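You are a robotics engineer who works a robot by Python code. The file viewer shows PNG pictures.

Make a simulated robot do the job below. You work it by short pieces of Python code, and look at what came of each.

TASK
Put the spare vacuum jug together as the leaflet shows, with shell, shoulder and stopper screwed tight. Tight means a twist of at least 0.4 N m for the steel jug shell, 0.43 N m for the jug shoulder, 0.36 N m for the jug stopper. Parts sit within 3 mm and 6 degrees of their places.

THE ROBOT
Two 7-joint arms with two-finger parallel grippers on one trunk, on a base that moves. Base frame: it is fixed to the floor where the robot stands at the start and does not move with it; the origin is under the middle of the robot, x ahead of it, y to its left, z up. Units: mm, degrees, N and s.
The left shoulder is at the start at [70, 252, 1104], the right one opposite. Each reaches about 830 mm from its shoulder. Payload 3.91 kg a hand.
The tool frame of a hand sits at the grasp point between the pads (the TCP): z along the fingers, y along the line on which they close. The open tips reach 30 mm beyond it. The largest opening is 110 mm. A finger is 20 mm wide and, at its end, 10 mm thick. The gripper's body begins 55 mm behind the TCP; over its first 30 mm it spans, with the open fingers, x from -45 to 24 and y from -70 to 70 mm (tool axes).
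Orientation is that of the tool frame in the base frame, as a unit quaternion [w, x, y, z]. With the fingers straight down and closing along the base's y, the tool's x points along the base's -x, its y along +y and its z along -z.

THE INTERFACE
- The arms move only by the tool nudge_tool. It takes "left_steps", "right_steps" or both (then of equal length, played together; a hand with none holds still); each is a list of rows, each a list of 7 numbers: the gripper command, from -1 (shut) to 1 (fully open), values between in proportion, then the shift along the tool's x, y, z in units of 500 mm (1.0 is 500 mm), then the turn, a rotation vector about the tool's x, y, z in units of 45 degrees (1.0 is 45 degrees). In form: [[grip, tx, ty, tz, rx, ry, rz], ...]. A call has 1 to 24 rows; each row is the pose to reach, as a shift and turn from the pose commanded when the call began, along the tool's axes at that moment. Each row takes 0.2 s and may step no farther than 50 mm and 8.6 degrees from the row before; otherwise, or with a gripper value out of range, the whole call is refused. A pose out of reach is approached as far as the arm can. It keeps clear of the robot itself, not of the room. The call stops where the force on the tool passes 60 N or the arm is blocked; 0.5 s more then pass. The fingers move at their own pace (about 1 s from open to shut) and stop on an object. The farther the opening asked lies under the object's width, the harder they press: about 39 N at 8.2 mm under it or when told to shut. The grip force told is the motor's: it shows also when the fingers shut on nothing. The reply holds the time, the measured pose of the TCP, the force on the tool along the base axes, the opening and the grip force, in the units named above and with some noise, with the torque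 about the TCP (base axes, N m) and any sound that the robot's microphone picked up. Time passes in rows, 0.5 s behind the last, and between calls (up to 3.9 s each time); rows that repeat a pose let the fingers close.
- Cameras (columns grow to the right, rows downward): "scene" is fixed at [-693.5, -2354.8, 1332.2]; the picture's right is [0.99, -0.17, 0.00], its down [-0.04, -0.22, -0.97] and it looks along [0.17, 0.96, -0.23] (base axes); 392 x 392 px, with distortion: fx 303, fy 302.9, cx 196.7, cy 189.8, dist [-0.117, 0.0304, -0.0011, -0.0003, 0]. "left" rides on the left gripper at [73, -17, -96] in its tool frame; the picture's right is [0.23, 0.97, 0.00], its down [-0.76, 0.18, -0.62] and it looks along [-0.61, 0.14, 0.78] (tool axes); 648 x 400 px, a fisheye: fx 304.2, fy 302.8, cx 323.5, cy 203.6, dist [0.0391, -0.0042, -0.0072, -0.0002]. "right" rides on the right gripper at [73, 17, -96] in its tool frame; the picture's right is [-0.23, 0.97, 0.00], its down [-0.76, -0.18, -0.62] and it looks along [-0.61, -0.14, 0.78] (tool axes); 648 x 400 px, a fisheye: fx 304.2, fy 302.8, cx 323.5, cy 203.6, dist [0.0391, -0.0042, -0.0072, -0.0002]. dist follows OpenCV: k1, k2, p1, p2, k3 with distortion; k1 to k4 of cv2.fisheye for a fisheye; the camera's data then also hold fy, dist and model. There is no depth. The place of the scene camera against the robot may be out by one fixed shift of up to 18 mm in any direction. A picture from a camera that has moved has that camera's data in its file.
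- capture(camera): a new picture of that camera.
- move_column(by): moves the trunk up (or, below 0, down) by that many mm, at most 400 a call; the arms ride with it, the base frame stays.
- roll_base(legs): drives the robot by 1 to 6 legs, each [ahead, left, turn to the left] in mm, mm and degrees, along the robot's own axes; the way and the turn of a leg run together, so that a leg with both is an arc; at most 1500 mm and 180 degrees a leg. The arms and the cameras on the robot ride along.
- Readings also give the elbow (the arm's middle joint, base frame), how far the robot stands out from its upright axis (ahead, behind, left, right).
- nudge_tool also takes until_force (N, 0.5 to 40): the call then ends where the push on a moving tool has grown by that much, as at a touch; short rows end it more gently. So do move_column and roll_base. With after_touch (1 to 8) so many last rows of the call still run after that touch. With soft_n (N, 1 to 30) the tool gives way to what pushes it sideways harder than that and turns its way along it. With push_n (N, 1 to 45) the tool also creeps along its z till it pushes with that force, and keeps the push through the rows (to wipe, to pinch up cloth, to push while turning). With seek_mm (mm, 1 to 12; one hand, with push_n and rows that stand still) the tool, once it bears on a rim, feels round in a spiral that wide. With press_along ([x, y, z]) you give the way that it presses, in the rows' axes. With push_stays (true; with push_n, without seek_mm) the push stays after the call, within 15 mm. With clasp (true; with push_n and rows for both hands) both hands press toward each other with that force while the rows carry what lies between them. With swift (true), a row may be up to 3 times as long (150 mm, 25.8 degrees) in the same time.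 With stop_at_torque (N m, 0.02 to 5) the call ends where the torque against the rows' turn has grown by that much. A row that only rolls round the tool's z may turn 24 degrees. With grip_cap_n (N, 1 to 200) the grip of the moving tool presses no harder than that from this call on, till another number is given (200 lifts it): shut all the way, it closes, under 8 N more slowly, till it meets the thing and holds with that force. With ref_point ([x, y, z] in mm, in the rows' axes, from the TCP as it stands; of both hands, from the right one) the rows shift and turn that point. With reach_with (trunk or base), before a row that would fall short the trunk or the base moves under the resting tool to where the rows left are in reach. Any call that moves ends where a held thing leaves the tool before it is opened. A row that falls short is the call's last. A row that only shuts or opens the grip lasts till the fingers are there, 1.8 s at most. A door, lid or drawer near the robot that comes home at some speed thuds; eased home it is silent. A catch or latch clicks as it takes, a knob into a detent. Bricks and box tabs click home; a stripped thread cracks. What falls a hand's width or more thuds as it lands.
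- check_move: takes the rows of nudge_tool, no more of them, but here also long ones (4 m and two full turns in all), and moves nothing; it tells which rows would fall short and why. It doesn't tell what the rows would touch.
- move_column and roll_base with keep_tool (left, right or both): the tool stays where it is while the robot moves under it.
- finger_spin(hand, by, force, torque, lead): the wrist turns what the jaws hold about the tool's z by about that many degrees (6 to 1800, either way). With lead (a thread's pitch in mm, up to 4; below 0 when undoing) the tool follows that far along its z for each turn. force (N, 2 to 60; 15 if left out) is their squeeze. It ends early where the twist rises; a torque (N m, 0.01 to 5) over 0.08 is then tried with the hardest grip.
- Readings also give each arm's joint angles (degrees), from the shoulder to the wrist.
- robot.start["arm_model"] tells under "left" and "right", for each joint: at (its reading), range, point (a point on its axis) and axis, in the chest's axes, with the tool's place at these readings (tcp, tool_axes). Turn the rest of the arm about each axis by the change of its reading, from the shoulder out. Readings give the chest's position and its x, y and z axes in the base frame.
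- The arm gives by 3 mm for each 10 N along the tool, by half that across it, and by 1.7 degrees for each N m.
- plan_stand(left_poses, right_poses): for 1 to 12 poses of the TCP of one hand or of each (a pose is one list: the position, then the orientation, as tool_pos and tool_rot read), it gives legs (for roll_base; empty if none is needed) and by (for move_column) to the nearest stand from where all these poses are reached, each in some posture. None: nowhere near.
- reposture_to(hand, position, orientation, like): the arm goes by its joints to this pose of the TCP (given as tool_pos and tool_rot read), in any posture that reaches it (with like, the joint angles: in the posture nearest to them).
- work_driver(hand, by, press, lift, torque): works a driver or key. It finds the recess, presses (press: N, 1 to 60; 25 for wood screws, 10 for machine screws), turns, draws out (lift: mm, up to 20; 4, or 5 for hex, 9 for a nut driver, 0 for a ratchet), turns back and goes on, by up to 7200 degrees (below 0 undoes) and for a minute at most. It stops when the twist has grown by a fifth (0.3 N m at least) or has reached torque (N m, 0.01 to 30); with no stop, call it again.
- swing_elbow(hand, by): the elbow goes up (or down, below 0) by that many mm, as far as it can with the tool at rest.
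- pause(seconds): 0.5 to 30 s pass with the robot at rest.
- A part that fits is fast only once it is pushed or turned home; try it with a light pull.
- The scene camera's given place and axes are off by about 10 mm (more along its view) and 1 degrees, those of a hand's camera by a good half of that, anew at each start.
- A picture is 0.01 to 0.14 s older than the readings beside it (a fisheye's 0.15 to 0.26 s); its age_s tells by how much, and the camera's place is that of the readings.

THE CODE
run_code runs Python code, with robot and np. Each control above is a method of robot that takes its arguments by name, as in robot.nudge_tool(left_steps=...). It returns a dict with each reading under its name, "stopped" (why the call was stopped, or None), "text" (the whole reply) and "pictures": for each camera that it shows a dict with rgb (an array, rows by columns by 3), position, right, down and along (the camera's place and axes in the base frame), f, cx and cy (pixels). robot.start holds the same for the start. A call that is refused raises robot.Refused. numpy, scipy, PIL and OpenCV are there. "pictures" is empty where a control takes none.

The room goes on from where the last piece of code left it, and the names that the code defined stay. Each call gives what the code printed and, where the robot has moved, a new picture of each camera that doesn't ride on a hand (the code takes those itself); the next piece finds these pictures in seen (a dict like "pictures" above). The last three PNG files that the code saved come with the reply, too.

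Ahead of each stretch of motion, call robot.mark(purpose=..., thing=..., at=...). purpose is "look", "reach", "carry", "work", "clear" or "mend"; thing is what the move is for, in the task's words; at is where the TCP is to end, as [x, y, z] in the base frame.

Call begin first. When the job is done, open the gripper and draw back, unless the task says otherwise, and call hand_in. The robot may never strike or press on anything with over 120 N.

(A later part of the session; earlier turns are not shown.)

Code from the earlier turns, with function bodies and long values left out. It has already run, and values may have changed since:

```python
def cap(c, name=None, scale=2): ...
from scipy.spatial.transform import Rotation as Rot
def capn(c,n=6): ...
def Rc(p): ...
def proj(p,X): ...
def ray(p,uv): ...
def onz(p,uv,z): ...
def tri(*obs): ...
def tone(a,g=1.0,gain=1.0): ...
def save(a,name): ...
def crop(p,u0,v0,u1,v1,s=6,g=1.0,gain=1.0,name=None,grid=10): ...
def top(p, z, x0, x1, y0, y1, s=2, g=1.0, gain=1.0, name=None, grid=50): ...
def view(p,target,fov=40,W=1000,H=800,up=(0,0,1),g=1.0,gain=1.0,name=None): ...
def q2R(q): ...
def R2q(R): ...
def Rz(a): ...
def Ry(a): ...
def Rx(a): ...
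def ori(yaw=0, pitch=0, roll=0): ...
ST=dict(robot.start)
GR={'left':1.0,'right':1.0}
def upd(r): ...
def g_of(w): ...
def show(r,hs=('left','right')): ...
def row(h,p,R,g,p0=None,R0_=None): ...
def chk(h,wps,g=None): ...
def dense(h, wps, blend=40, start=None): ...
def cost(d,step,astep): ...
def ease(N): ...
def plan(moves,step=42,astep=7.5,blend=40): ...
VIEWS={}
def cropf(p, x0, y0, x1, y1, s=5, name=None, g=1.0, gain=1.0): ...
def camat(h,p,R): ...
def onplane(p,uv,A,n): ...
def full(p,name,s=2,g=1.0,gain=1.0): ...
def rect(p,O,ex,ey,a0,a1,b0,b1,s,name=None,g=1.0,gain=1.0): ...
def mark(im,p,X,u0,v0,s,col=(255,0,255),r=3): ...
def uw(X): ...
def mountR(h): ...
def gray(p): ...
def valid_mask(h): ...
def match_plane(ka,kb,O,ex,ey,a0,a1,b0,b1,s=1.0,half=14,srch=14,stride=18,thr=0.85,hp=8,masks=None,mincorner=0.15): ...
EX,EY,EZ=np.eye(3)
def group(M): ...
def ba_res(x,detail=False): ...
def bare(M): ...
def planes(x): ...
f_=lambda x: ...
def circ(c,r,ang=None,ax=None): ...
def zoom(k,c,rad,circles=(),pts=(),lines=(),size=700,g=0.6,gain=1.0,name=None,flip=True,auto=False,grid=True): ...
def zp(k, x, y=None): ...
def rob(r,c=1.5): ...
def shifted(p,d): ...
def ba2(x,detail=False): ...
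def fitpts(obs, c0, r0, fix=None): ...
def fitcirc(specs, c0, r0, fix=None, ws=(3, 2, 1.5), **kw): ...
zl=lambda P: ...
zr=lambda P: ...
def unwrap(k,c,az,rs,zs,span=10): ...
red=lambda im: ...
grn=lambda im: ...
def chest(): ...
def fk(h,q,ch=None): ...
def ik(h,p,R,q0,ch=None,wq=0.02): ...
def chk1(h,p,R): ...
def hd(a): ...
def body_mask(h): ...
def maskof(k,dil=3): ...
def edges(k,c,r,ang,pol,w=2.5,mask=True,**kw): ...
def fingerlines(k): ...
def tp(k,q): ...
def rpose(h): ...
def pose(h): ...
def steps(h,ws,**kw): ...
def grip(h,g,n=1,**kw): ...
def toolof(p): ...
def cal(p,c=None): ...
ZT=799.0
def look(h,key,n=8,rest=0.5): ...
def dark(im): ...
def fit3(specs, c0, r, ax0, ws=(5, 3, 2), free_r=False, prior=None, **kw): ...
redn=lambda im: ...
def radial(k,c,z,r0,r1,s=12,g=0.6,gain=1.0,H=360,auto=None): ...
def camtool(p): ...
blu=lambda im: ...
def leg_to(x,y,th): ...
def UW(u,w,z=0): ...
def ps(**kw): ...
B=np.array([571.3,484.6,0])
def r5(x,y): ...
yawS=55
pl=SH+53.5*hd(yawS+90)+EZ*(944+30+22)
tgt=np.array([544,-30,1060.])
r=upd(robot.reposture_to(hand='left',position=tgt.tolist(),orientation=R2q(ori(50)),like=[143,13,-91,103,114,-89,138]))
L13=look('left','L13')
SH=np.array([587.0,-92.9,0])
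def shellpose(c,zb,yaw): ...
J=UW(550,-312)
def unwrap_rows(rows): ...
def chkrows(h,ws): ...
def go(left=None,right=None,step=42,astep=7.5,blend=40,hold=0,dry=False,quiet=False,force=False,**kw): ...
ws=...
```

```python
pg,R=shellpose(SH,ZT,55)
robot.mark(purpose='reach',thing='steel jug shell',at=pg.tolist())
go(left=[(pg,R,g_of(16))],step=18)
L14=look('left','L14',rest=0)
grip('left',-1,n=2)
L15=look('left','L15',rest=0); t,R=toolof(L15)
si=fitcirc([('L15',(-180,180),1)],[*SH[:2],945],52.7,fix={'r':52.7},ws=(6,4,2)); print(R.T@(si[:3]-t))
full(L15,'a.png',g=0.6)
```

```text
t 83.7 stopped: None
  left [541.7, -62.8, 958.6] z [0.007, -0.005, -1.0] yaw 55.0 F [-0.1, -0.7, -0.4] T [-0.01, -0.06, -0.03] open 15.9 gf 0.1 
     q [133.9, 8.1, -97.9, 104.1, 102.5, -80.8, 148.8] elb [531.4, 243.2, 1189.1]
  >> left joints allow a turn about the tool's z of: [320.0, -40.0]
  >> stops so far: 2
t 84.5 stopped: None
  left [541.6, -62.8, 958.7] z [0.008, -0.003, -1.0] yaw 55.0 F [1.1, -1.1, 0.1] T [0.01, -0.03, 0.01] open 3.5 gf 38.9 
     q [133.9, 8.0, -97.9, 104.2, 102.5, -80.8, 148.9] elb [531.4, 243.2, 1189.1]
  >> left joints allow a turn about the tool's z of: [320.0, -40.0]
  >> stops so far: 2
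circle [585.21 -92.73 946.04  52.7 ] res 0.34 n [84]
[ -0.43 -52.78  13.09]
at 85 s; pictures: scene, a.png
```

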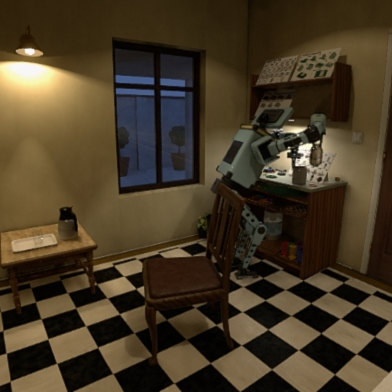

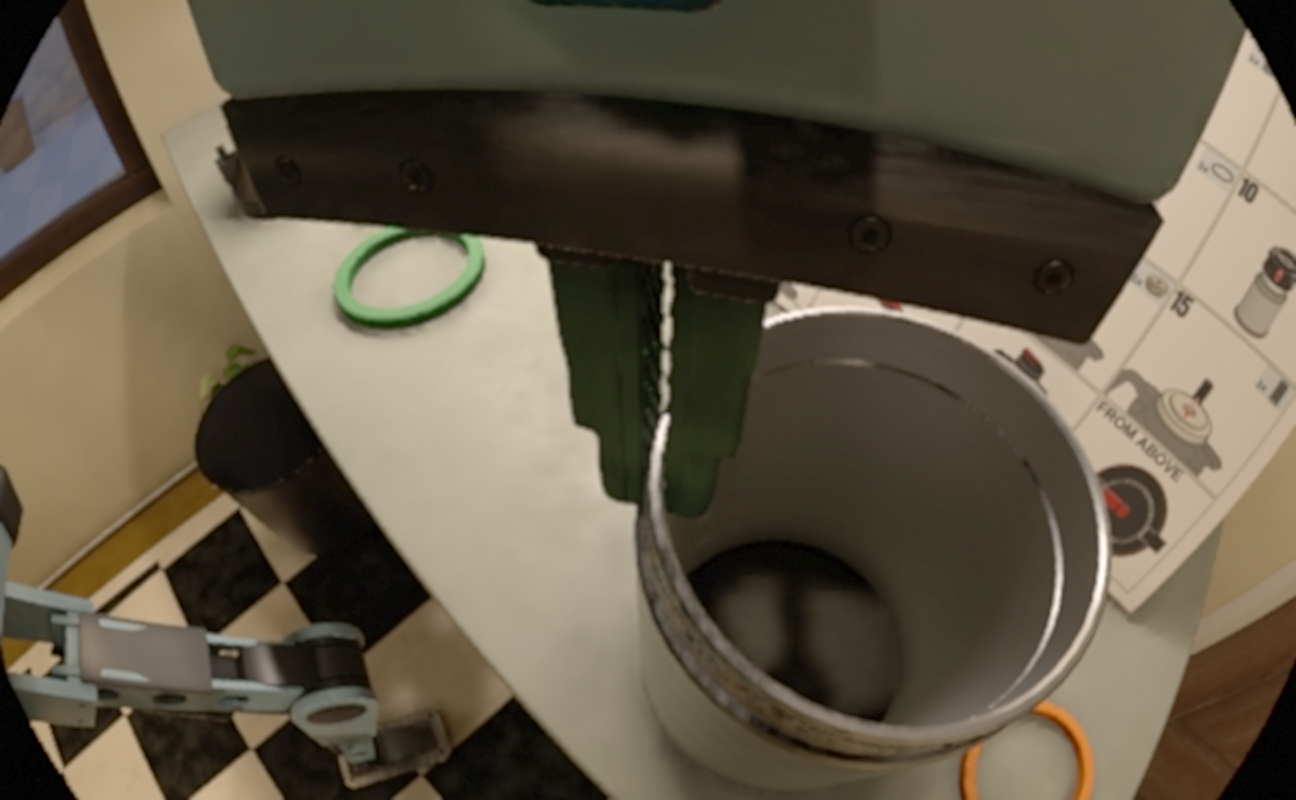

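```python
shT=np.array([-0.4,-53.0,13.1+146])
def shellpose(c,zb,yaw): R=ori(yaw); return np.array([c[0],c[1],zb])-R@shT,R
w=[shellpose((585,-92.7),ZT+60,57),shellpose((555,100),ZT+72,78),shellpose((548,300),ZT+72,105),shellpose((562,440),ZT+66,122),shellpose(B,842,128)]
robot.mark(purpose='carry',thing='steel jug shell',at=w[-1][0].tolist())
go(left=w,step=36,astep=6)
L16=look('left','L16',16); full(L16,'a.png',g=0.55)
print(ST['left_ft_force'],ST['left_wrist_torque'])
```

```text
t 88.7 stopped: None
  left [529.3, 450.8, 1003.0] z [-0.006, -0.004, -1.0] yaw 127.9 F [-0.6, -0.6, -2.5] T [-0.07, 0.09, 0.02] open 3.5 gf 38.9 
     q [140.7, 87.5, -97.7, 113.2, 96.8, -102.8, 154.1] elb [245.9, 556.2, 1124.1]
  >> left joints allow a turn about the tool's z of: [320.0, -10.0]
  >> stops so far: 2
[0.0, 1.0, -2.8] [-0.06, 0.15, -0.01]
at 89 s; pictures: scene, a.png
```

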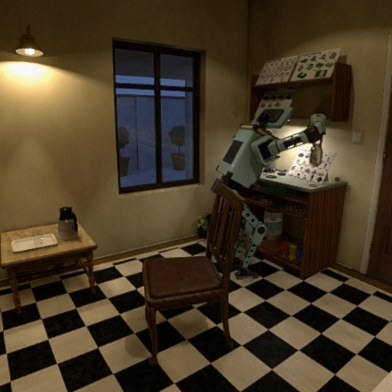

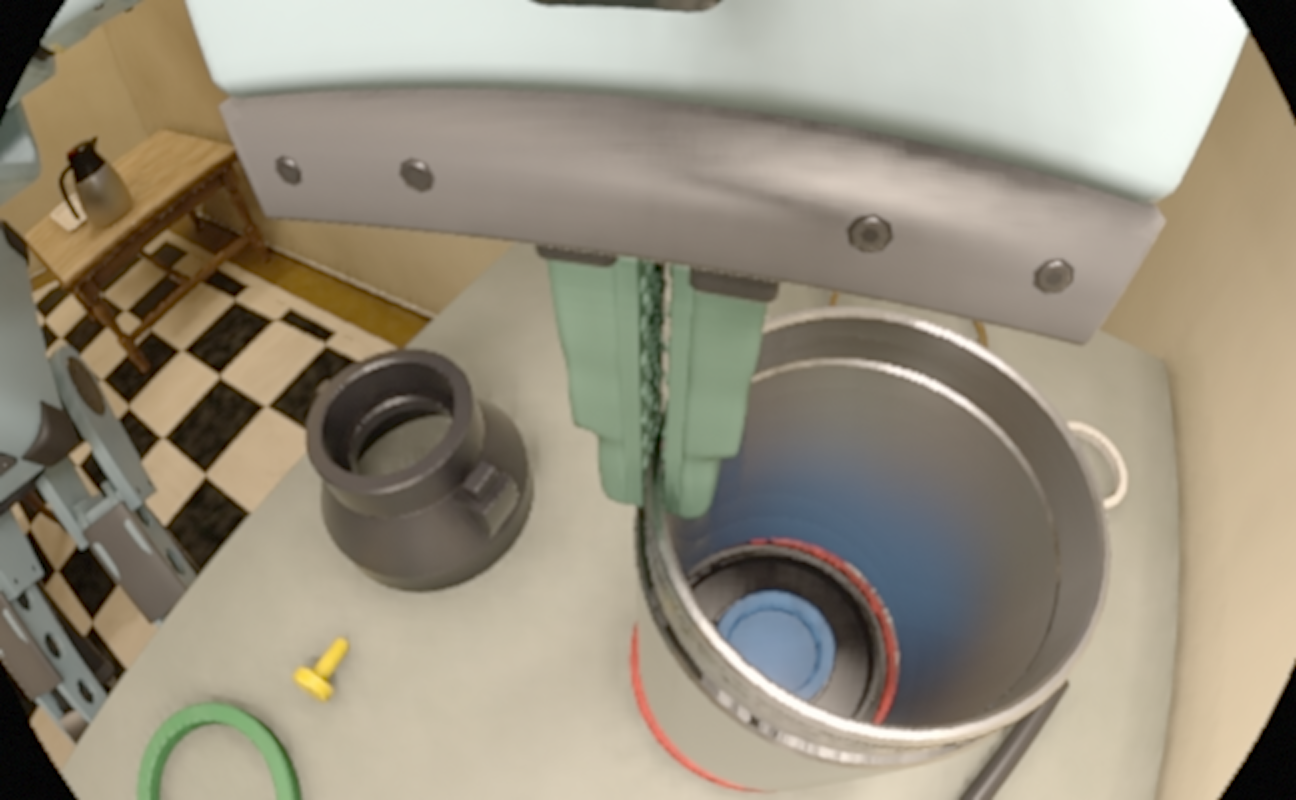

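```python
out={}
for k in('L15','L16'):
    t,R=toolof(VIEWS[k])
    top_=fit3([(k,(-180,180),-2)],t+R@np.array([-0.4,-53,13.1]),53.5,-R[:,2],ws=(4,3,2),sig=0.9)
    print(k,'top in tool',R.T@(top_[0]-t),R.T@top_[2]); out[k]=top_
t,R=toolof(L16); t5,R5_=toolof(L15)
cb=t+R@np.array([-0.4,-53,159])
cb5=t5+R5_@np.array([-0.4,-53,159])
save(np.hstack([zoom('L15',cb5,85,size=800,g=0.5,circles=[(cb5,53.6),(cb5,57.5)]),zoom('L16',cb,85,size=800,g=0.6,circles=[(cb,53.6),(cb,57.5),(B+EZ*827,27.9),(B+EZ*822,52),(B+EZ*810,65.2)])]),'a.png')
```

```text
circle3 [586.08 -93.08 944.09] axis [-0.0338, -0.0214, 0.9992] r 53.5 res 0.24 [123]
L15 top in tool [ -0.64 -53.69  15.05] [ 0.03  0.01 -1.  ]
circle3 [571.2  482.47 990.55] axis [-0.0065, 0.0264, 0.9996] r 53.5 res 0.09 [124]
L16 top in tool [  0.6  -52.7   12.54] [-0.03 -0.01 -1.  ]
at 89 s; pictures: a.png
```

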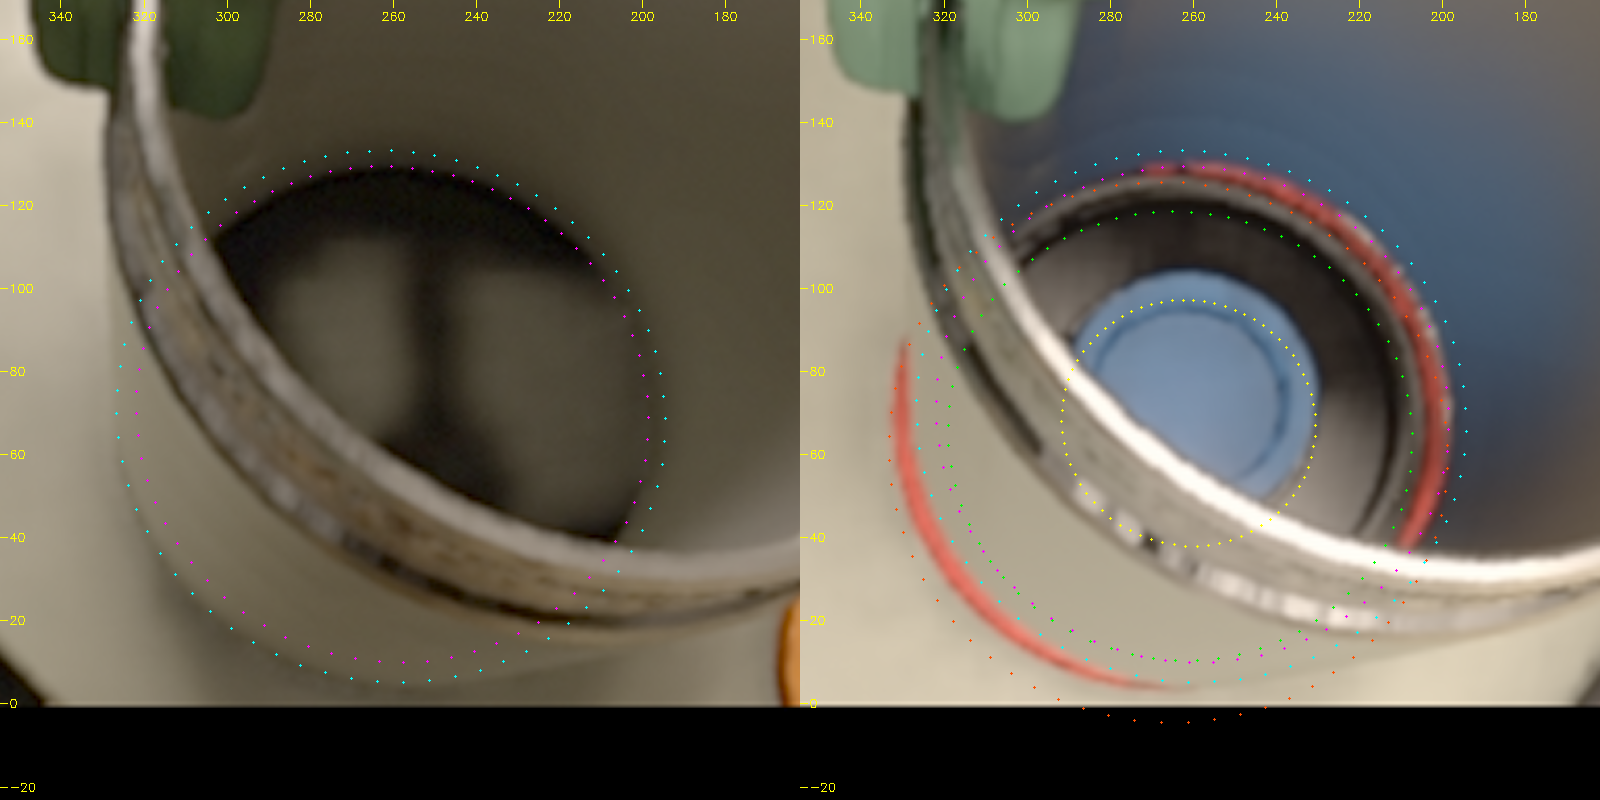

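```python
def edges_abs(k,c,r,ang,pol,w=2.5,**kw): return edges(k,c,r,ang,pol,w,**kw)
def arcfit(k,arcs,c0,r0,fix,ws=(3,2,1.5),**kw):
    # arcs: list of (a0,a1,pol) in picture directions (flipped picture: 0 right, 90 up)
    p=cal(k) if isinstance(k,str) else k; x=np.r_[c0,r0].astype(float); A_=np.arange(0,360,2.)
    for w in ws:
        d=-(proj(p,circ(x[:3],x[3],A_))-proj(p,x[:3])); pa=np.degrees(np.arctan2(-d[:,1],d[:,0]))
        E=[edges(p,x[:3],x[3],A_[((pa-a0)%360)<(a1-a0)],pol,w,**kw) for a0,a1,pol in arcs]
        E=np.concatenate(E); x,res=fitpts([(p,E)],x[:3],x[3],fix)
    print('arc',x,'res',round(res,2),len(E)); return x
d0=hd(128)*6.0
cu=arcfit('L16',[(-50,150,1)],B+d0+EZ*827,27.9,{'z':827},chan=blu,ws=(4,2))
cu=arcfit('L16',[(-50,150,1)],cu[:3],27.9,{'z':827,'r':27.9},chan=blu,ws=(2,))
ro=arcfit('L16',[(175,255,1),(-20,45,1)],[*cu[:2],809],65.3,{'z':809},chan=red,ws=(3,2))
bi=arcfit('L16',[(-40,135,1)],[*cu[:2],821],49,{'z':821},ws=(2.5,1.5))
print('shell bottom inner');
s5=arcfit('L15',[(-30,135,1)],cb5,53.6,{'z':cb5[2]},ws=(3,2)); print(R5_.T@(s5[:3]-t5))
s6=arcfit('L16',[(-25,60,-1)],cb,53.8,{'z':cb[2],'r':s5[3]},ws=(2.5,2),chan=[1,0,0]); print(R.T@(s6[:3]-t))
s7=arcfit('L16',[(185,255,-1)],cb,57.5,{'z':cb[2],'r':57.5},ws=(3,2),chan=red); print(R.T@(s7[:3]-t))
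zoom('L16',cb,75,size=1000,g=0.6,circles=[(g[:3],g[3]) for g in(cu,ro,bi,s6,s7)],name='a.png');
print(camtool(L16)[0]-L16['tool'][0],Rot.from_matrix(camtool(L16)[1]@L16['tool'][1].T).as_rotvec(degrees=True),R[:,2])
```

```text
arc [566.84 489.7  827.    27.84] res 0.1 100
arc [566.85 489.62 827.    27.9 ] res 0.11 100
arc [566.26 490.15 809.    65.67] res 0.1 72
arc [566.63 490.42 821.    49.29] res 0.21 61
shell bottom inner
arc [588.44 -93.71 800.14  53.61] res 0.22 69
[ -1.12 -54.81 159.02]
arc [570.28 484.59 844.09  53.61] res 0.18 43
[ -1.29 -53.3  159.  ]
arc [569.95 482.7  844.09  57.5 ] res 0.08 34
[ -0.01 -51.88 159.  ]
[ 0.44  2.04 -0.64] [-0.13  0.09  0.05] [-0.  0. -1.]
at 89 s; pictures: a.png
```

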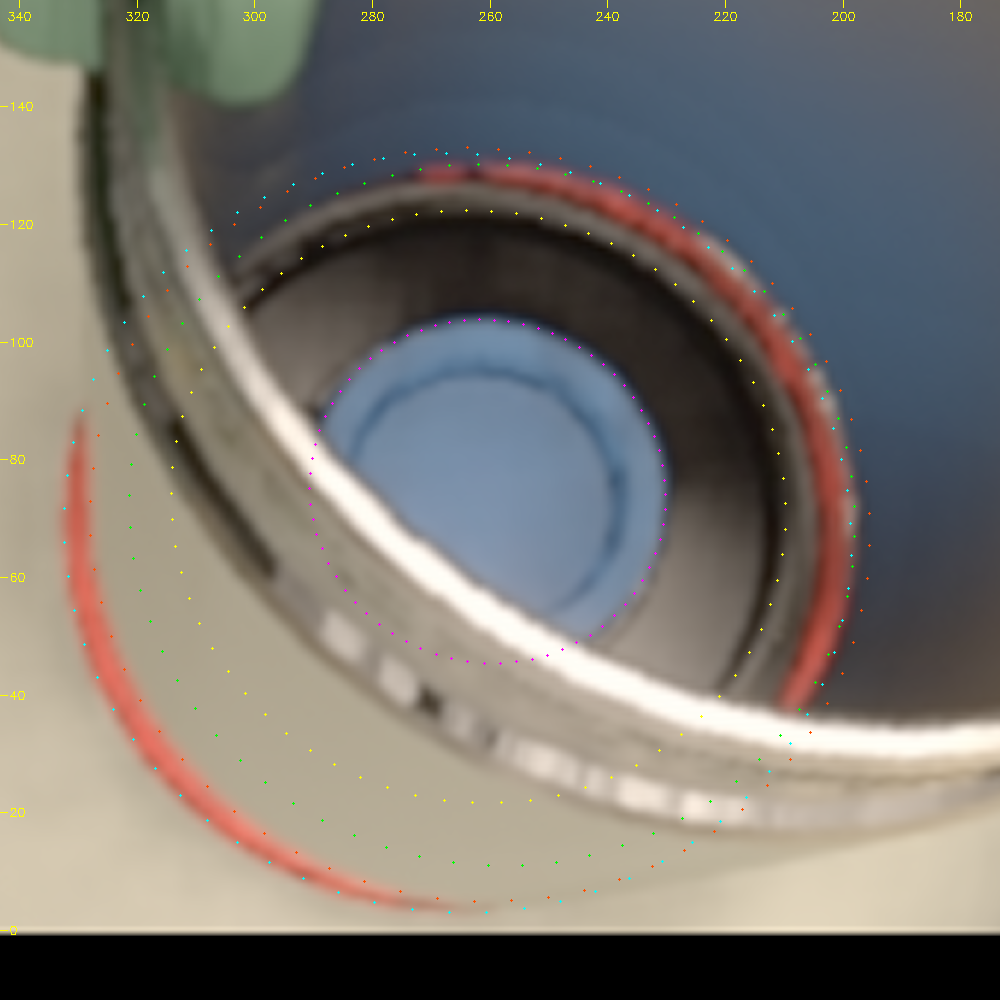

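```python
for k in('L8','L9','L10','L11','L12','R7'):
    try:
        print(k,end=' '); fitcirc([(k,(-85,85),1)],[569,487,827],27.9,fix={'z':827,'r':27.9},chan=blu,ws=(8,5,3,2))
    except Exception as ex: print('none')
print('green ring')
for k in('L0b','R0','R3','R7','R8','L13','L15','L16'):
    try:
        print(k,end=' '); fitcirc([(k,(-85,85),1)],[476,211,807],52.4,fix={'z':807,'r':52.4},chan=grn,ws=(8,5,3,2))
    except Exception as ex: print('none')
```

```text
L8 circle [571.3  485.37 827.    27.9 ] res 0.06 n [45]
L9 circle [567.86 489.22 827.    27.9 ] res 0.15 n [57]
L10 circle [568.37 490.37 827.    27.9 ] res 0.49 n [57]
L11 circle [569.32 487.58 827.    27.9 ] res 0.29 n [57]
L12 circle [569.71 489.53 827.    27.9 ] res 0.13 n [28]
R7 circle [568.23 486.48 827.    27.9 ] res 0.25 n [57]
green ring
L0b circle [475.29 208.69 807.    52.4 ] res 0.0 n [57]
R0 circle [475.51 210.41 807.    52.4 ] res 0.01 n [19]
R3 circle [474.09 210.4  807.    52.4 ] res 0.15 n [44]
R7 circle [474.02 210.82 807.    52.4 ] res 0.0 n [40]
R8 circle [474.32 210.96 807.    52.4 ] res 0.23 n [47]
L13 circle [474.89 214.85 807.    52.4 ] res 0.02 n [23]
L15 circle [473.99 214.57 807.    52.4 ] res 0.1 n [19]
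L16 circle [470.99 211.84 807.    52.4 ] res 0.01 n [31]
at 89 s; pictures: none, as the robot has not moved
```

```python
shT=np.array([-0.7,-52.7,159.0]); B=np.array([566.7,489.9,0])
pt,R=shellpose(B,827.5,128)
robot.mark(purpose='carry',thing='steel jug shell',at=pt.tolist())
go(left=[(pt,R)],step=8)
L17=look('left','L17',12); t,R=toolof(L17); cb=t+R@shT
cu=arcfit('L17',[(-50,150,1)],B+EZ*827,27.9,{'z':827,'r':27.9},chan=blu,ws=(4,2))
ro=arcfit('L17',[(165,255,1)],[*cu[:2],809],65.5,{'z':809,'r':65.5},chan=red,ws=(3,2))
bi=arcfit('L17',[(-40,135,1)],[*cu[:2],821],49,{'z':821,'r':49.2},ws=(2.5,1.5))
print('shell bottom',cb)
zoom('L17',cb,75,size=1000,g=0.6,circles=[(g[:3],g[3]) for g in(cu,ro,bi)]+[(cb,53.6),(cb,57.3)],name='a.png');
```

```text
t 90.0 stopped: None
  left [524.9, 456.2, 986.8] z [-0.001, 0.003, -1.0] yaw 127.9 F [-1.0, 0.4, -2.4] T [-0.09, 0.13, -0.01] open 3.5 gf 39.0 
     q [138.9, 89.1, -98.4, 114.1, 95.0, -100.4, 153.1] elb [241.7, 560.5, 1117.2]
  >> left joints allow a turn about the tool's z of: [320.0, -10.0]
  >> stops so far: 2
arc [565.52 489.66 827.    27.9 ] res 0.09 100
arc [564.62 490.11 809.    65.5 ] res 0.1 41
arc [565.47 490.   821.    49.2 ] res 0.34 84
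shell bottom [565.73 489.53 828.03]
at 91 s; pictures: scene, a.png
```

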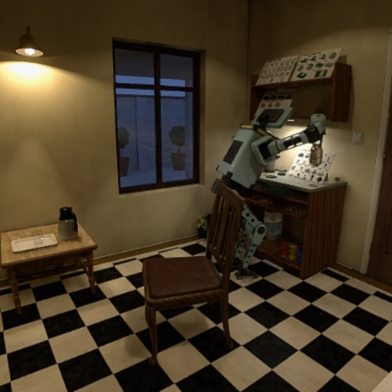

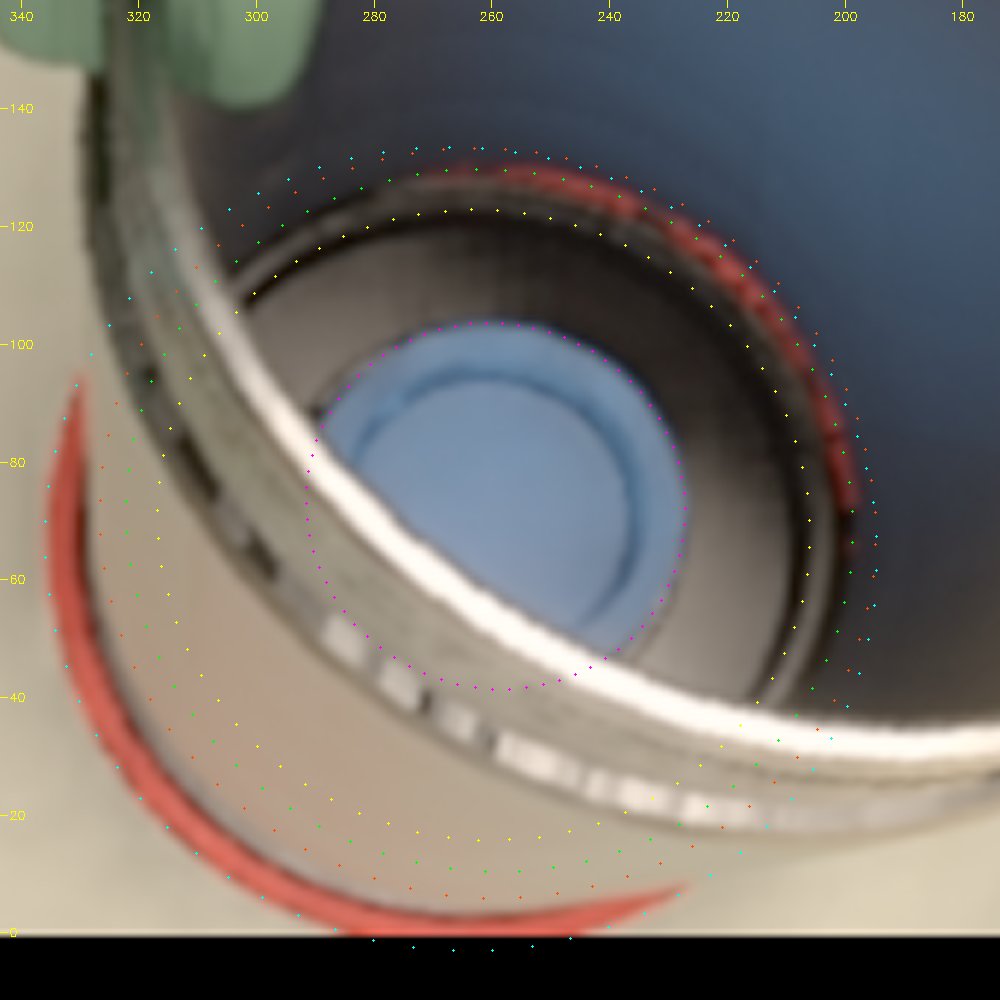

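```python
p0,_=pose('left'); R=ori(128); d=np.array([-0.3,0.3,0])
robot.mark(purpose='carry',thing='steel jug shell',at=(p0-EZ*12).tolist())
steps('left',[(p0+d-EZ*z,R) for z in(2,4,6,8,10,12,14,16,18,20)],until_force=6)
L18=look('left','L18',12); t,R=toolof(L18); cb=t+R@shT
cu=arcfit('L18',[(-50,150,1)],B+EZ*827,27.9,{'z':827,'r':27.9},chan=blu,ws=(4,2))
print('shell bottom',cb,ST['left_ft_force'],ST['left_wrist_torque'])
zoom('L18',cb,75,size=1000,g=0.55,circles=[(g[:3],g[3]) for g in(cu,)]+[(cb,53.6),(cb,57.3)],name='a.png');
```

```text
t 92.5 stopped: stopped in row 7 (left hand): the force on the tool changed by as much as was asked; the commanded pose now lies on the row's line, as far along as the tool got
  left [526.1, 456.8, 976.9] z [0.002, 0.004, -1.0] yaw 128.0 F [0.2, 1.0, -2.3] T [-0.05, 0.03, -0.02] open 3.5 gf 39.4 
     q [137.7, 89.4, -98.8, 114.4, 94.1, -98.9, 153.0] elb [237.1, 556.1, 1117.0]
  >> left joints allow a turn about the tool's z of: [320.0, -20.0]
  >> stops so far: 2
  >> stopped in row 7 (left hand): the force on the tool changed by as much as was asked; the commanded pose now lies on the row's line, as far along as the tool got
arc [568.49 491.7  827.    27.9 ] res 0.1 101
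shell bottom [567.5  490.26 818.05] [-0.5, 0.6, -2.4] [-0.02, 0.03, -0.01]
at 93 s; pictures: scene, a.png
```

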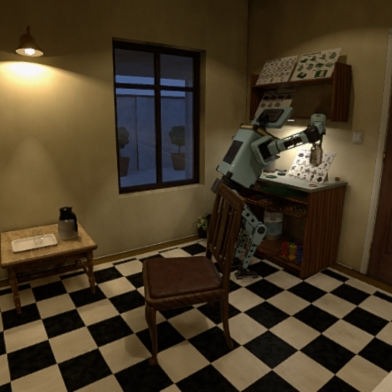

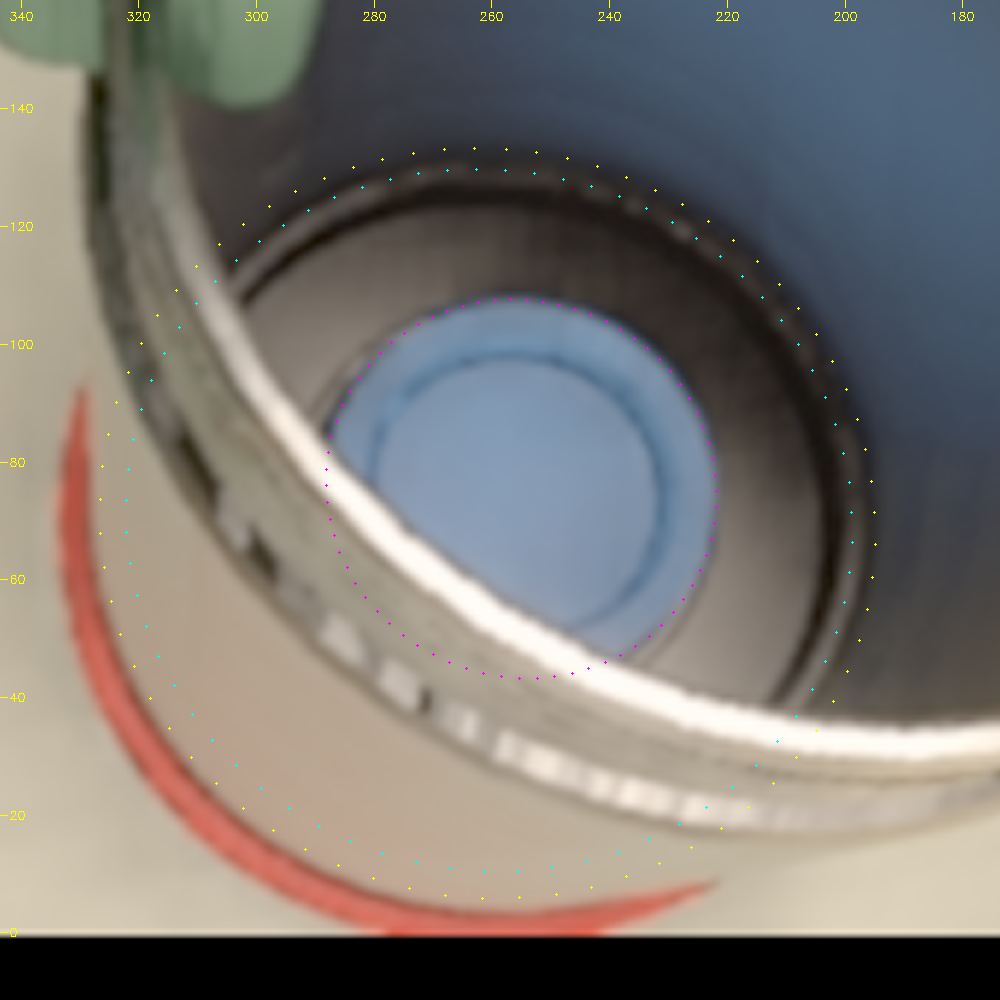

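```python
def axtq(h,ref):
    R=pose(h)[1]; F=np.array(ST[h+'_ft_force']); T=np.array(ST[h+'_wrist_torque']); r=-R@np.array([ref[0],ref[1],0.])/1000
    return float(T[2]+np.cross(r,F)[2])
def turn(h,deg,per,ref=None,dz=0.0,**kw):
    n=int(np.ceil(abs(deg)/per)); rows=[[GR[h],0,0,dz*(i+1)/n/500,0,0,deg*(i+1)/n/45] for i in range(n)]
    if ref is not None: kw['ref_point']=[float(x) for x in ref]
    r=upd(robot.nudge_tool(**{h+'_steps':rows},**kw)); show(r,(h,))
    t,R=pose(h); ref=np.zeros(3) if ref is None else np.asarray(ref,float)
    print('   axis at',t+R@ref,'twist',round(axtq(h,ref),3)); return r
refS=np.array([-0.9,-53.4,159.])
robot.mark(purpose='work',thing='steel jug shell',at=[567,490,970])
turn('left',110,10,refS,push_n=10,stop_at_torque=0.35)
```

```text
Traceback (most recent call last):
  File "code74", line 13, in <module>
    turn('left',110,10,refS,push_n=10,stop_at_torque=0.35)
    ~~~~^^^^^^^^^^^^^^^^^^^^^^^^^^^^^^^^^^^^^^^^^^^^^^^^^^
  File "code74", line 8, in turn
    r=upd(robot.nudge_tool(**{h+'_steps':rows},**kw)); show(r,(h,))
          ~~~~~~~~~~~~~~~~^^^^^^^^^^^^^^^^^^^^^^^^^^
Refused: row 1 steps farther than a row can; nothing moved
at 93 s; pictures: scene
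```

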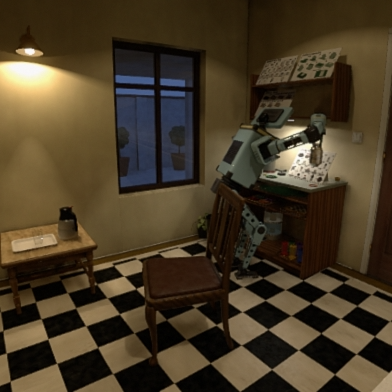

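```python
turn('left',112,8,refS,push_n=10,stop_at_torque=0.35);
```

```text
t 96.3 stopped: None
  left [551.6, 541.3, 975.2] z [-0.001, -0.004, -1.0] yaw 16.1 F [-1.4, -3.1, 5.3] T [-0.08, 0.15, 0.02] open 3.5 gf 38.9 
     q [128.9, 87.8, -91.0, 96.2, 91.6, -98.9, 24.4] elb [251.6, 558.4, 1120.8]
  >> left joints allow a turn about the tool's z of: [190.0, -140.0]
  >> stops so far: 2
   axis at [567.05 489.57 816.4 ] twist 0.14
at 96 s; pictures: scene
```

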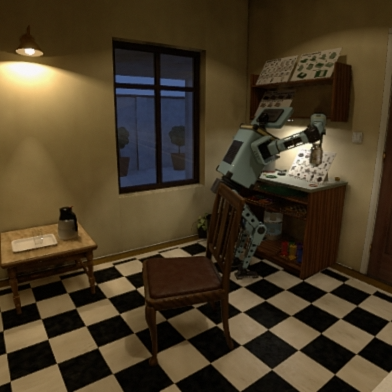

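```python
L19=look('left','L19',8,rest=0); t,R=toolof(L19); cb=t+R@shT
cu=arcfit('L19',[(-50,150,1)],B+EZ*827,27.9,{'r':27.9,'z':827},chan=blu,ws=(4,2)); print(R.T@(cu[:3]-t))
a=zoom('L19',cb,75,size=750,g=0.55)
turn('left',176,8,refS,push_n=12,stop_at_torque=0.4);
L20=look('left','L20',8,rest=0); t,R=toolof(L20); cb=t+R@shT
cu=arcfit('L20',[(-50,150,1)],cb+EZ*11,27.9,{'r':27.9,'z':827},chan=blu,ws=(4,2)); print(R.T@(cu[:3]-t))
save(np.hstack([a,zoom('L20',cb,75,size=750,g=0.55)]),'a.png')
```

```text
arc [567.37 490.11 827.    27.9 ] res 0.09 100
[ -1.32 -53.19 148.33]
t 101.1 stopped: None
  left [588.0, 442.1, 973.1] z [0.004, 0.003, -1.0] yaw -159.4 F [-0.9, 2.0, 8.6] T [0.13, -0.1, 0.06] open 3.5 gf 39.1 
     q [117.8, 78.5, -79.5, 104.1, 91.9, -98.9, -134.0] elb [302.3, 545.6, 1114.7]
  >> left joints allow a turn about the tool's z of: [30.0, -300.0]
  >> stops so far: 2
   axis at [568.92 492.19 814.16] twist 0.055
arc [569.19 492.91 827.    27.9 ] res 0.09 101
[ -0.54 -54.11 146.13]
at 101 s; pictures: scene, a.png
```

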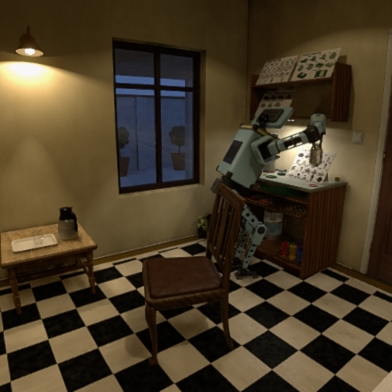

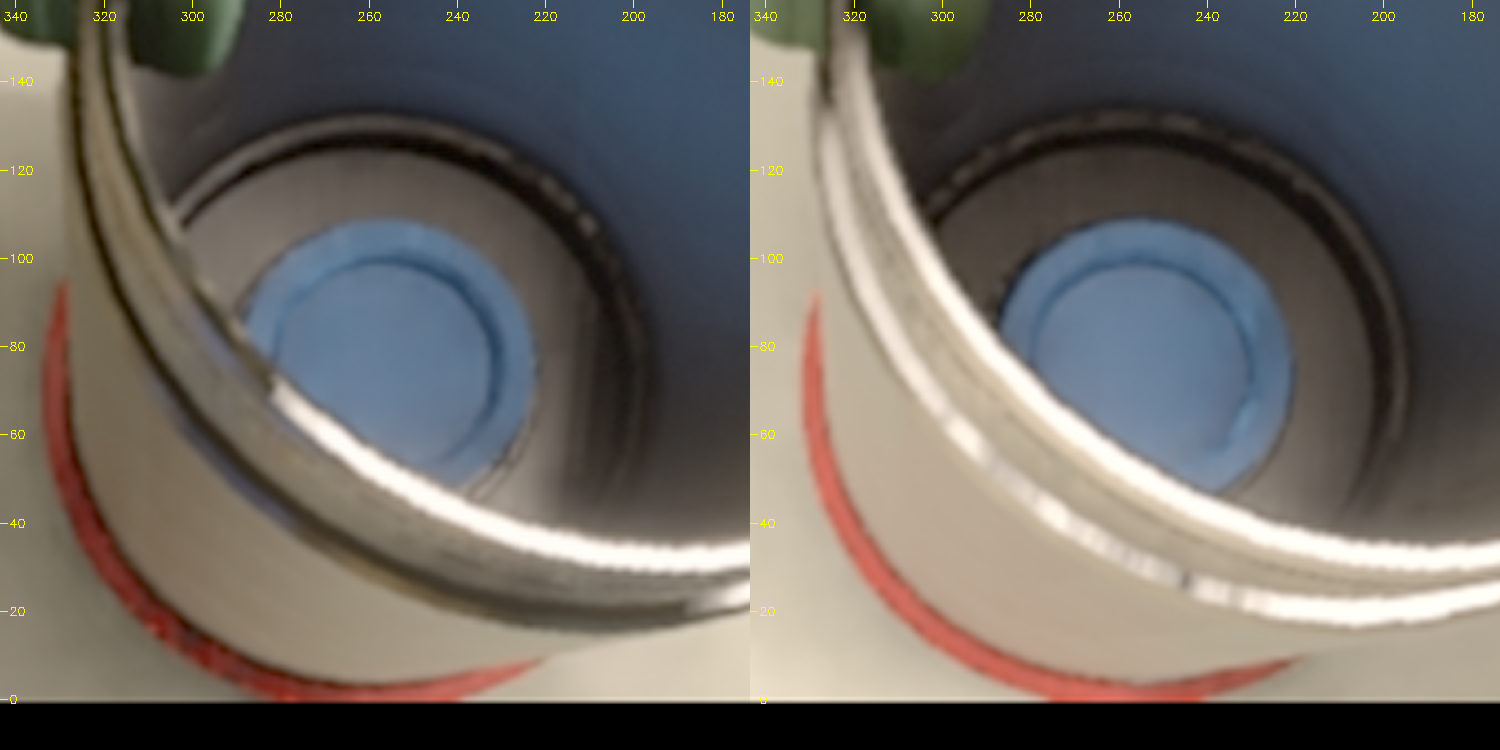

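```python
def multi(h,ws,**kw):
    rows=unwrap_rows([row(h,*w) for w in ws])
    rc=robot.check_move(**{h+'_steps':rows})
    if 'every row is in reach' not in rc['text']: raise RuntimeError(rc['text'])
    r=upd(robot.nudge_tool(**{h+'_steps':rows},**kw)); GR[h]=rows[-1][0]; show(r,(h,)); return r
t,R=pose('left'); C=t+R@np.array([-0.6,-53.3,0]); C[2]=0; zt=t[2]; print(C)
p1=C+53.2*hd(126+90)+EZ*zt
robot.mark(purpose='work',thing='steel jug shell',at=p1.tolist())
g=g_of(18); R0_=R
ws=[(t+EZ*3,R,g),(t+EZ*4,R,g),(t+EZ*22,R,g),(t*0.65+p1*0.35+EZ*34,R,g),(t*0.2+p1*0.8+EZ*36,R,g),(p1+EZ*34,R,g)]
y0=-159.4; n=13
ws+=[(p1+EZ*34,R@Rz(-(126-y0)*(i+1)/n),g) for i in range(n)]
multi('left',ws)
L21=look('left','L21'); t,R=toolof(L21)
si=fitcirc([('L21',(-180,180),-2)],[C[0],C[1],zt-13],53.5,fix={'z':zt-13},ws=(6,4,2),sig=0.9); print(R.T@(si[:3]-t))
cu=arcfit('L21',[(-50,150,1)],C+EZ*827,27.9,{'r':27.9,'z':827},chan=blu,ws=(4,2))
full(L21,'a.png',g=0.6)
```

```text
[568.67 491.77   0.  ]
t 105.3 stopped: None
  left [526.1, 460.6, 1002.9] z [-0.004, 0.0, -1.0] yaw 125.5 F [0.3, -0.6, -0.2] T [-0.02, -0.02, 0.02] open 18.7 gf 0.1 
     q [104.3, 88.4, -60.3, 112.6, 95.7, -104.2, 150.2] elb [243.5, 559.5, 1114.7]
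  >> left joints allow a turn about the tool's z of: [320.0, -20.0]
  >> stops so far: 2
circle [568.4  493.53 960.1   54.03] res 0.34 n [99]
[ -2.46 -53.64  42.77]
arc [568.63 494.86 827.    27.9 ] res 0.1 101
at 106 s; pictures: scene, a.png
```

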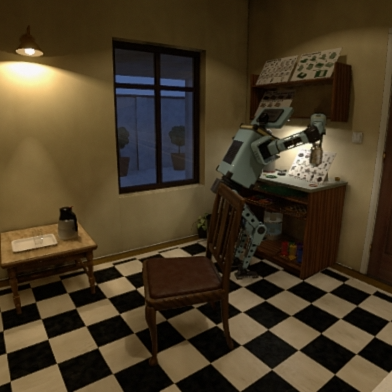

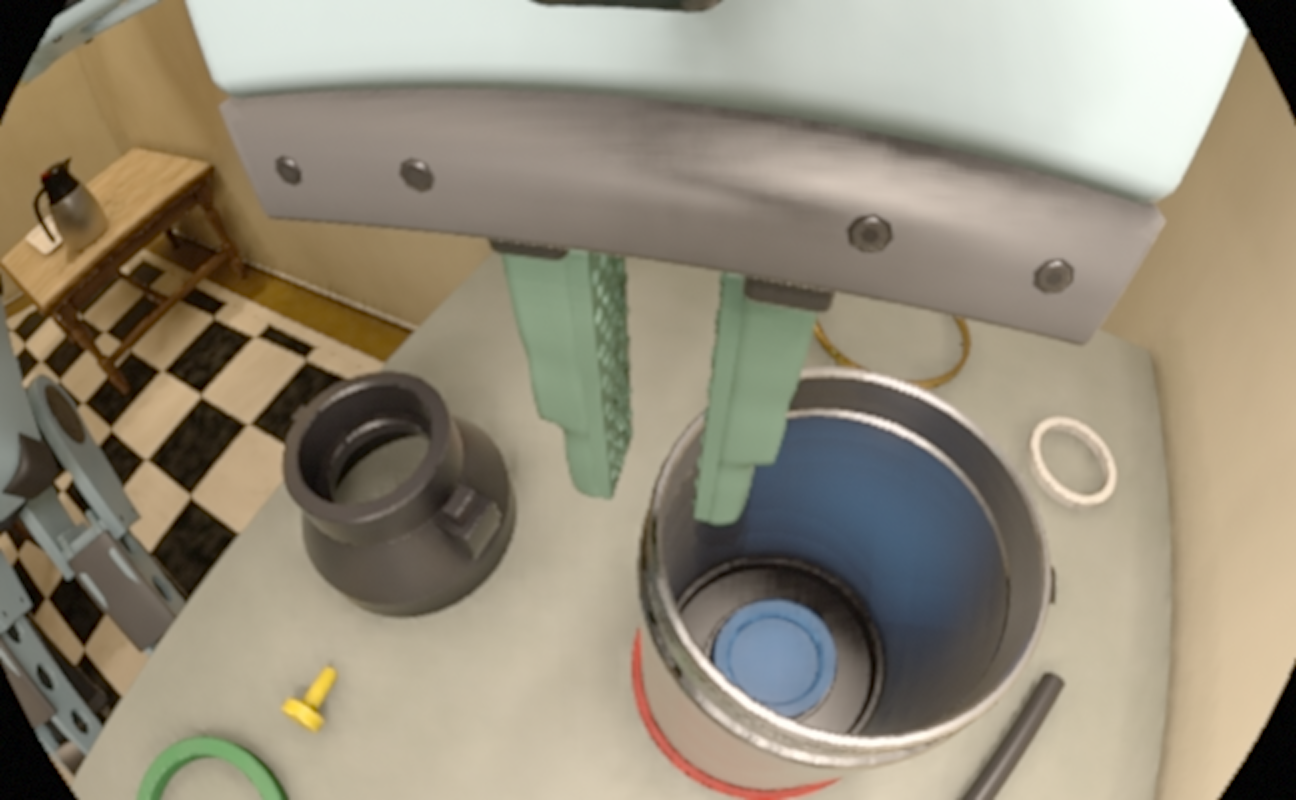

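```python
C=np.array([568.2,493.3,0]); pg=C+53.2*hd(125.5+90)+EZ*974.3
robot.mark(purpose='work',thing='steel jug shell',at=pg.tolist())
go(left=[(pg,ori(125.5),g_of(14))],step=16,quiet=True)
grip('left',-1,n=2)
L22=look('left','L22',rest=0); t,R=toolof(L22)
cu=arcfit('L22',[(-50,150,1)],C+EZ*827,27.9,{'r':27.9,'z':827},chan=blu,ws=(4,2)); print(R.T@(cu[:3]-t))
refS=np.array([-0.5,-53.4,159.])
turn('left',120,6,refS,push_n=16,stop_at_torque=0.45);
```

```text
t 107.4 stopped: None
  left [524.4, 463.4, 974.4] z [0.005, -0.003, -1.0] yaw 125.7 F [0.5, -0.5, -0.4] T [0.02, 0.04, -0.03] open 3.9 gf 38.5 
     q [101.0, 90.2, -62.4, 114.1, 94.1, -98.6, 149.6] elb [236.0, 557.1, 1115.0]
  >> left joints allow a turn about the tool's z of: [320.0, -20.0]
  >> stops so far: 2
arc [568.53 495.81 827.    27.9 ] res 0.1 101
[ -1.17 -54.42 147.52]
t 111.8 stopped: None
  left [561.0, 546.8, 974.2] z [0.002, -0.008, -1.0] yaw 5.7 F [-0.1, -3.1, 14.8] T [-0.06, 0.2, 0.08] open 3.9 gf 39.0 
     q [96.1, 85.8, -56.6, 93.6, 89.6, -100.4, 12.8] elb [254.0, 558.2, 1108.6]
  >> left joints allow a turn about the tool's z of: [180.0, -150.0]
  >> stops so far: 2
   axis at [567.21 492.46 815.64] twist 0.103
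at 112 s; pictures: scene
```

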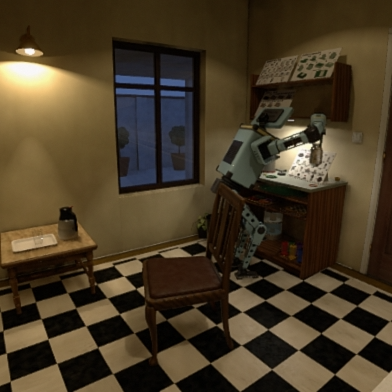

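```python
def zz(h):
    p=robot.capture(camera=h)['pictures'][h]; p['hand']=h; return camtool(p)[0]
print([round(camtool(VIEWS[k])[0][2],1) for k in('L18','L19','L20','L22')],zz('left'))
turn('left',90,5,refS,push_n=16,stop_at_torque=0.45); print(zz('left'))
```

```text
[np.float64(976.3), np.float64(975.8), np.float64(974.0), np.float64(975.3)] [562.14 546.92 973.71]
t 115.8 stopped: None
  left [619.6, 497.5, 974.0] z [0.003, -0.003, -1.0] yaw -84.0 F [-2.1, -1.8, 16.8] T [-0.06, 0.16, 0.13] open 3.9 gf 38.7 
     q [97.4, 73.0, -53.6, 89.2, 83.5, -105.4, -71.0] elb [324.1, 536.0, 1084.3]
  >> left joints allow a turn about the tool's z of: [100.0, -240.0]
  >> stops so far: 2
   axis at [567.02 491.   814.86] twist 0.047
[621.26 498.54 972.91]
at 116 s; pictures: scene
```

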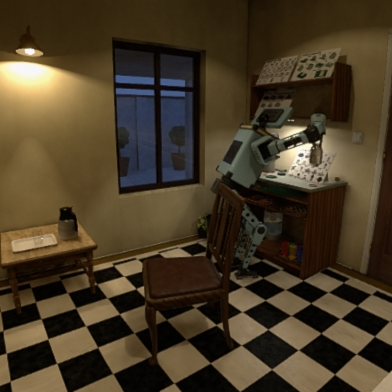

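```python
turn('left',88,5,refS,push_n=16,stop_at_torque=0.45); print(zz('left'))
L23=look('left','L23',8,rest=0); t,R=toolof(L23); cb=t+R@shT
R9=look('right','R9',16,rest=0)
save(np.hstack([zoom('L23',cb,75,size=750,g=0.55),zoom('L20',toolof(L20)[0]+toolof(L20)[1]@shT,75,size=750,g=0.55)]),'a.png')
full(R9,'b.png',g=0.7)
```

```text
t 119.8 stopped: None
  left [574.2, 441.1, 972.0] z [0.012, -0.003, -1.0] yaw -171.9 F [2.4, -1.2, 15.8] T [0.16, -0.1, 0.18] open 3.9 gf 39.2 
     q [92.4, 78.9, -50.8, 107.3, 88.8, -103.1, -145.6] elb [290.8, 547.4, 1089.6]
  >> left joints allow a turn about the tool's z of: [20.0, -310.0]
  >> stops so far: 2
   axis at [568.09 493.39 812.75] twist 0.297
[575.17 442.7  971.28]
at 120 s; pictures: scene, a.png, b.png
```

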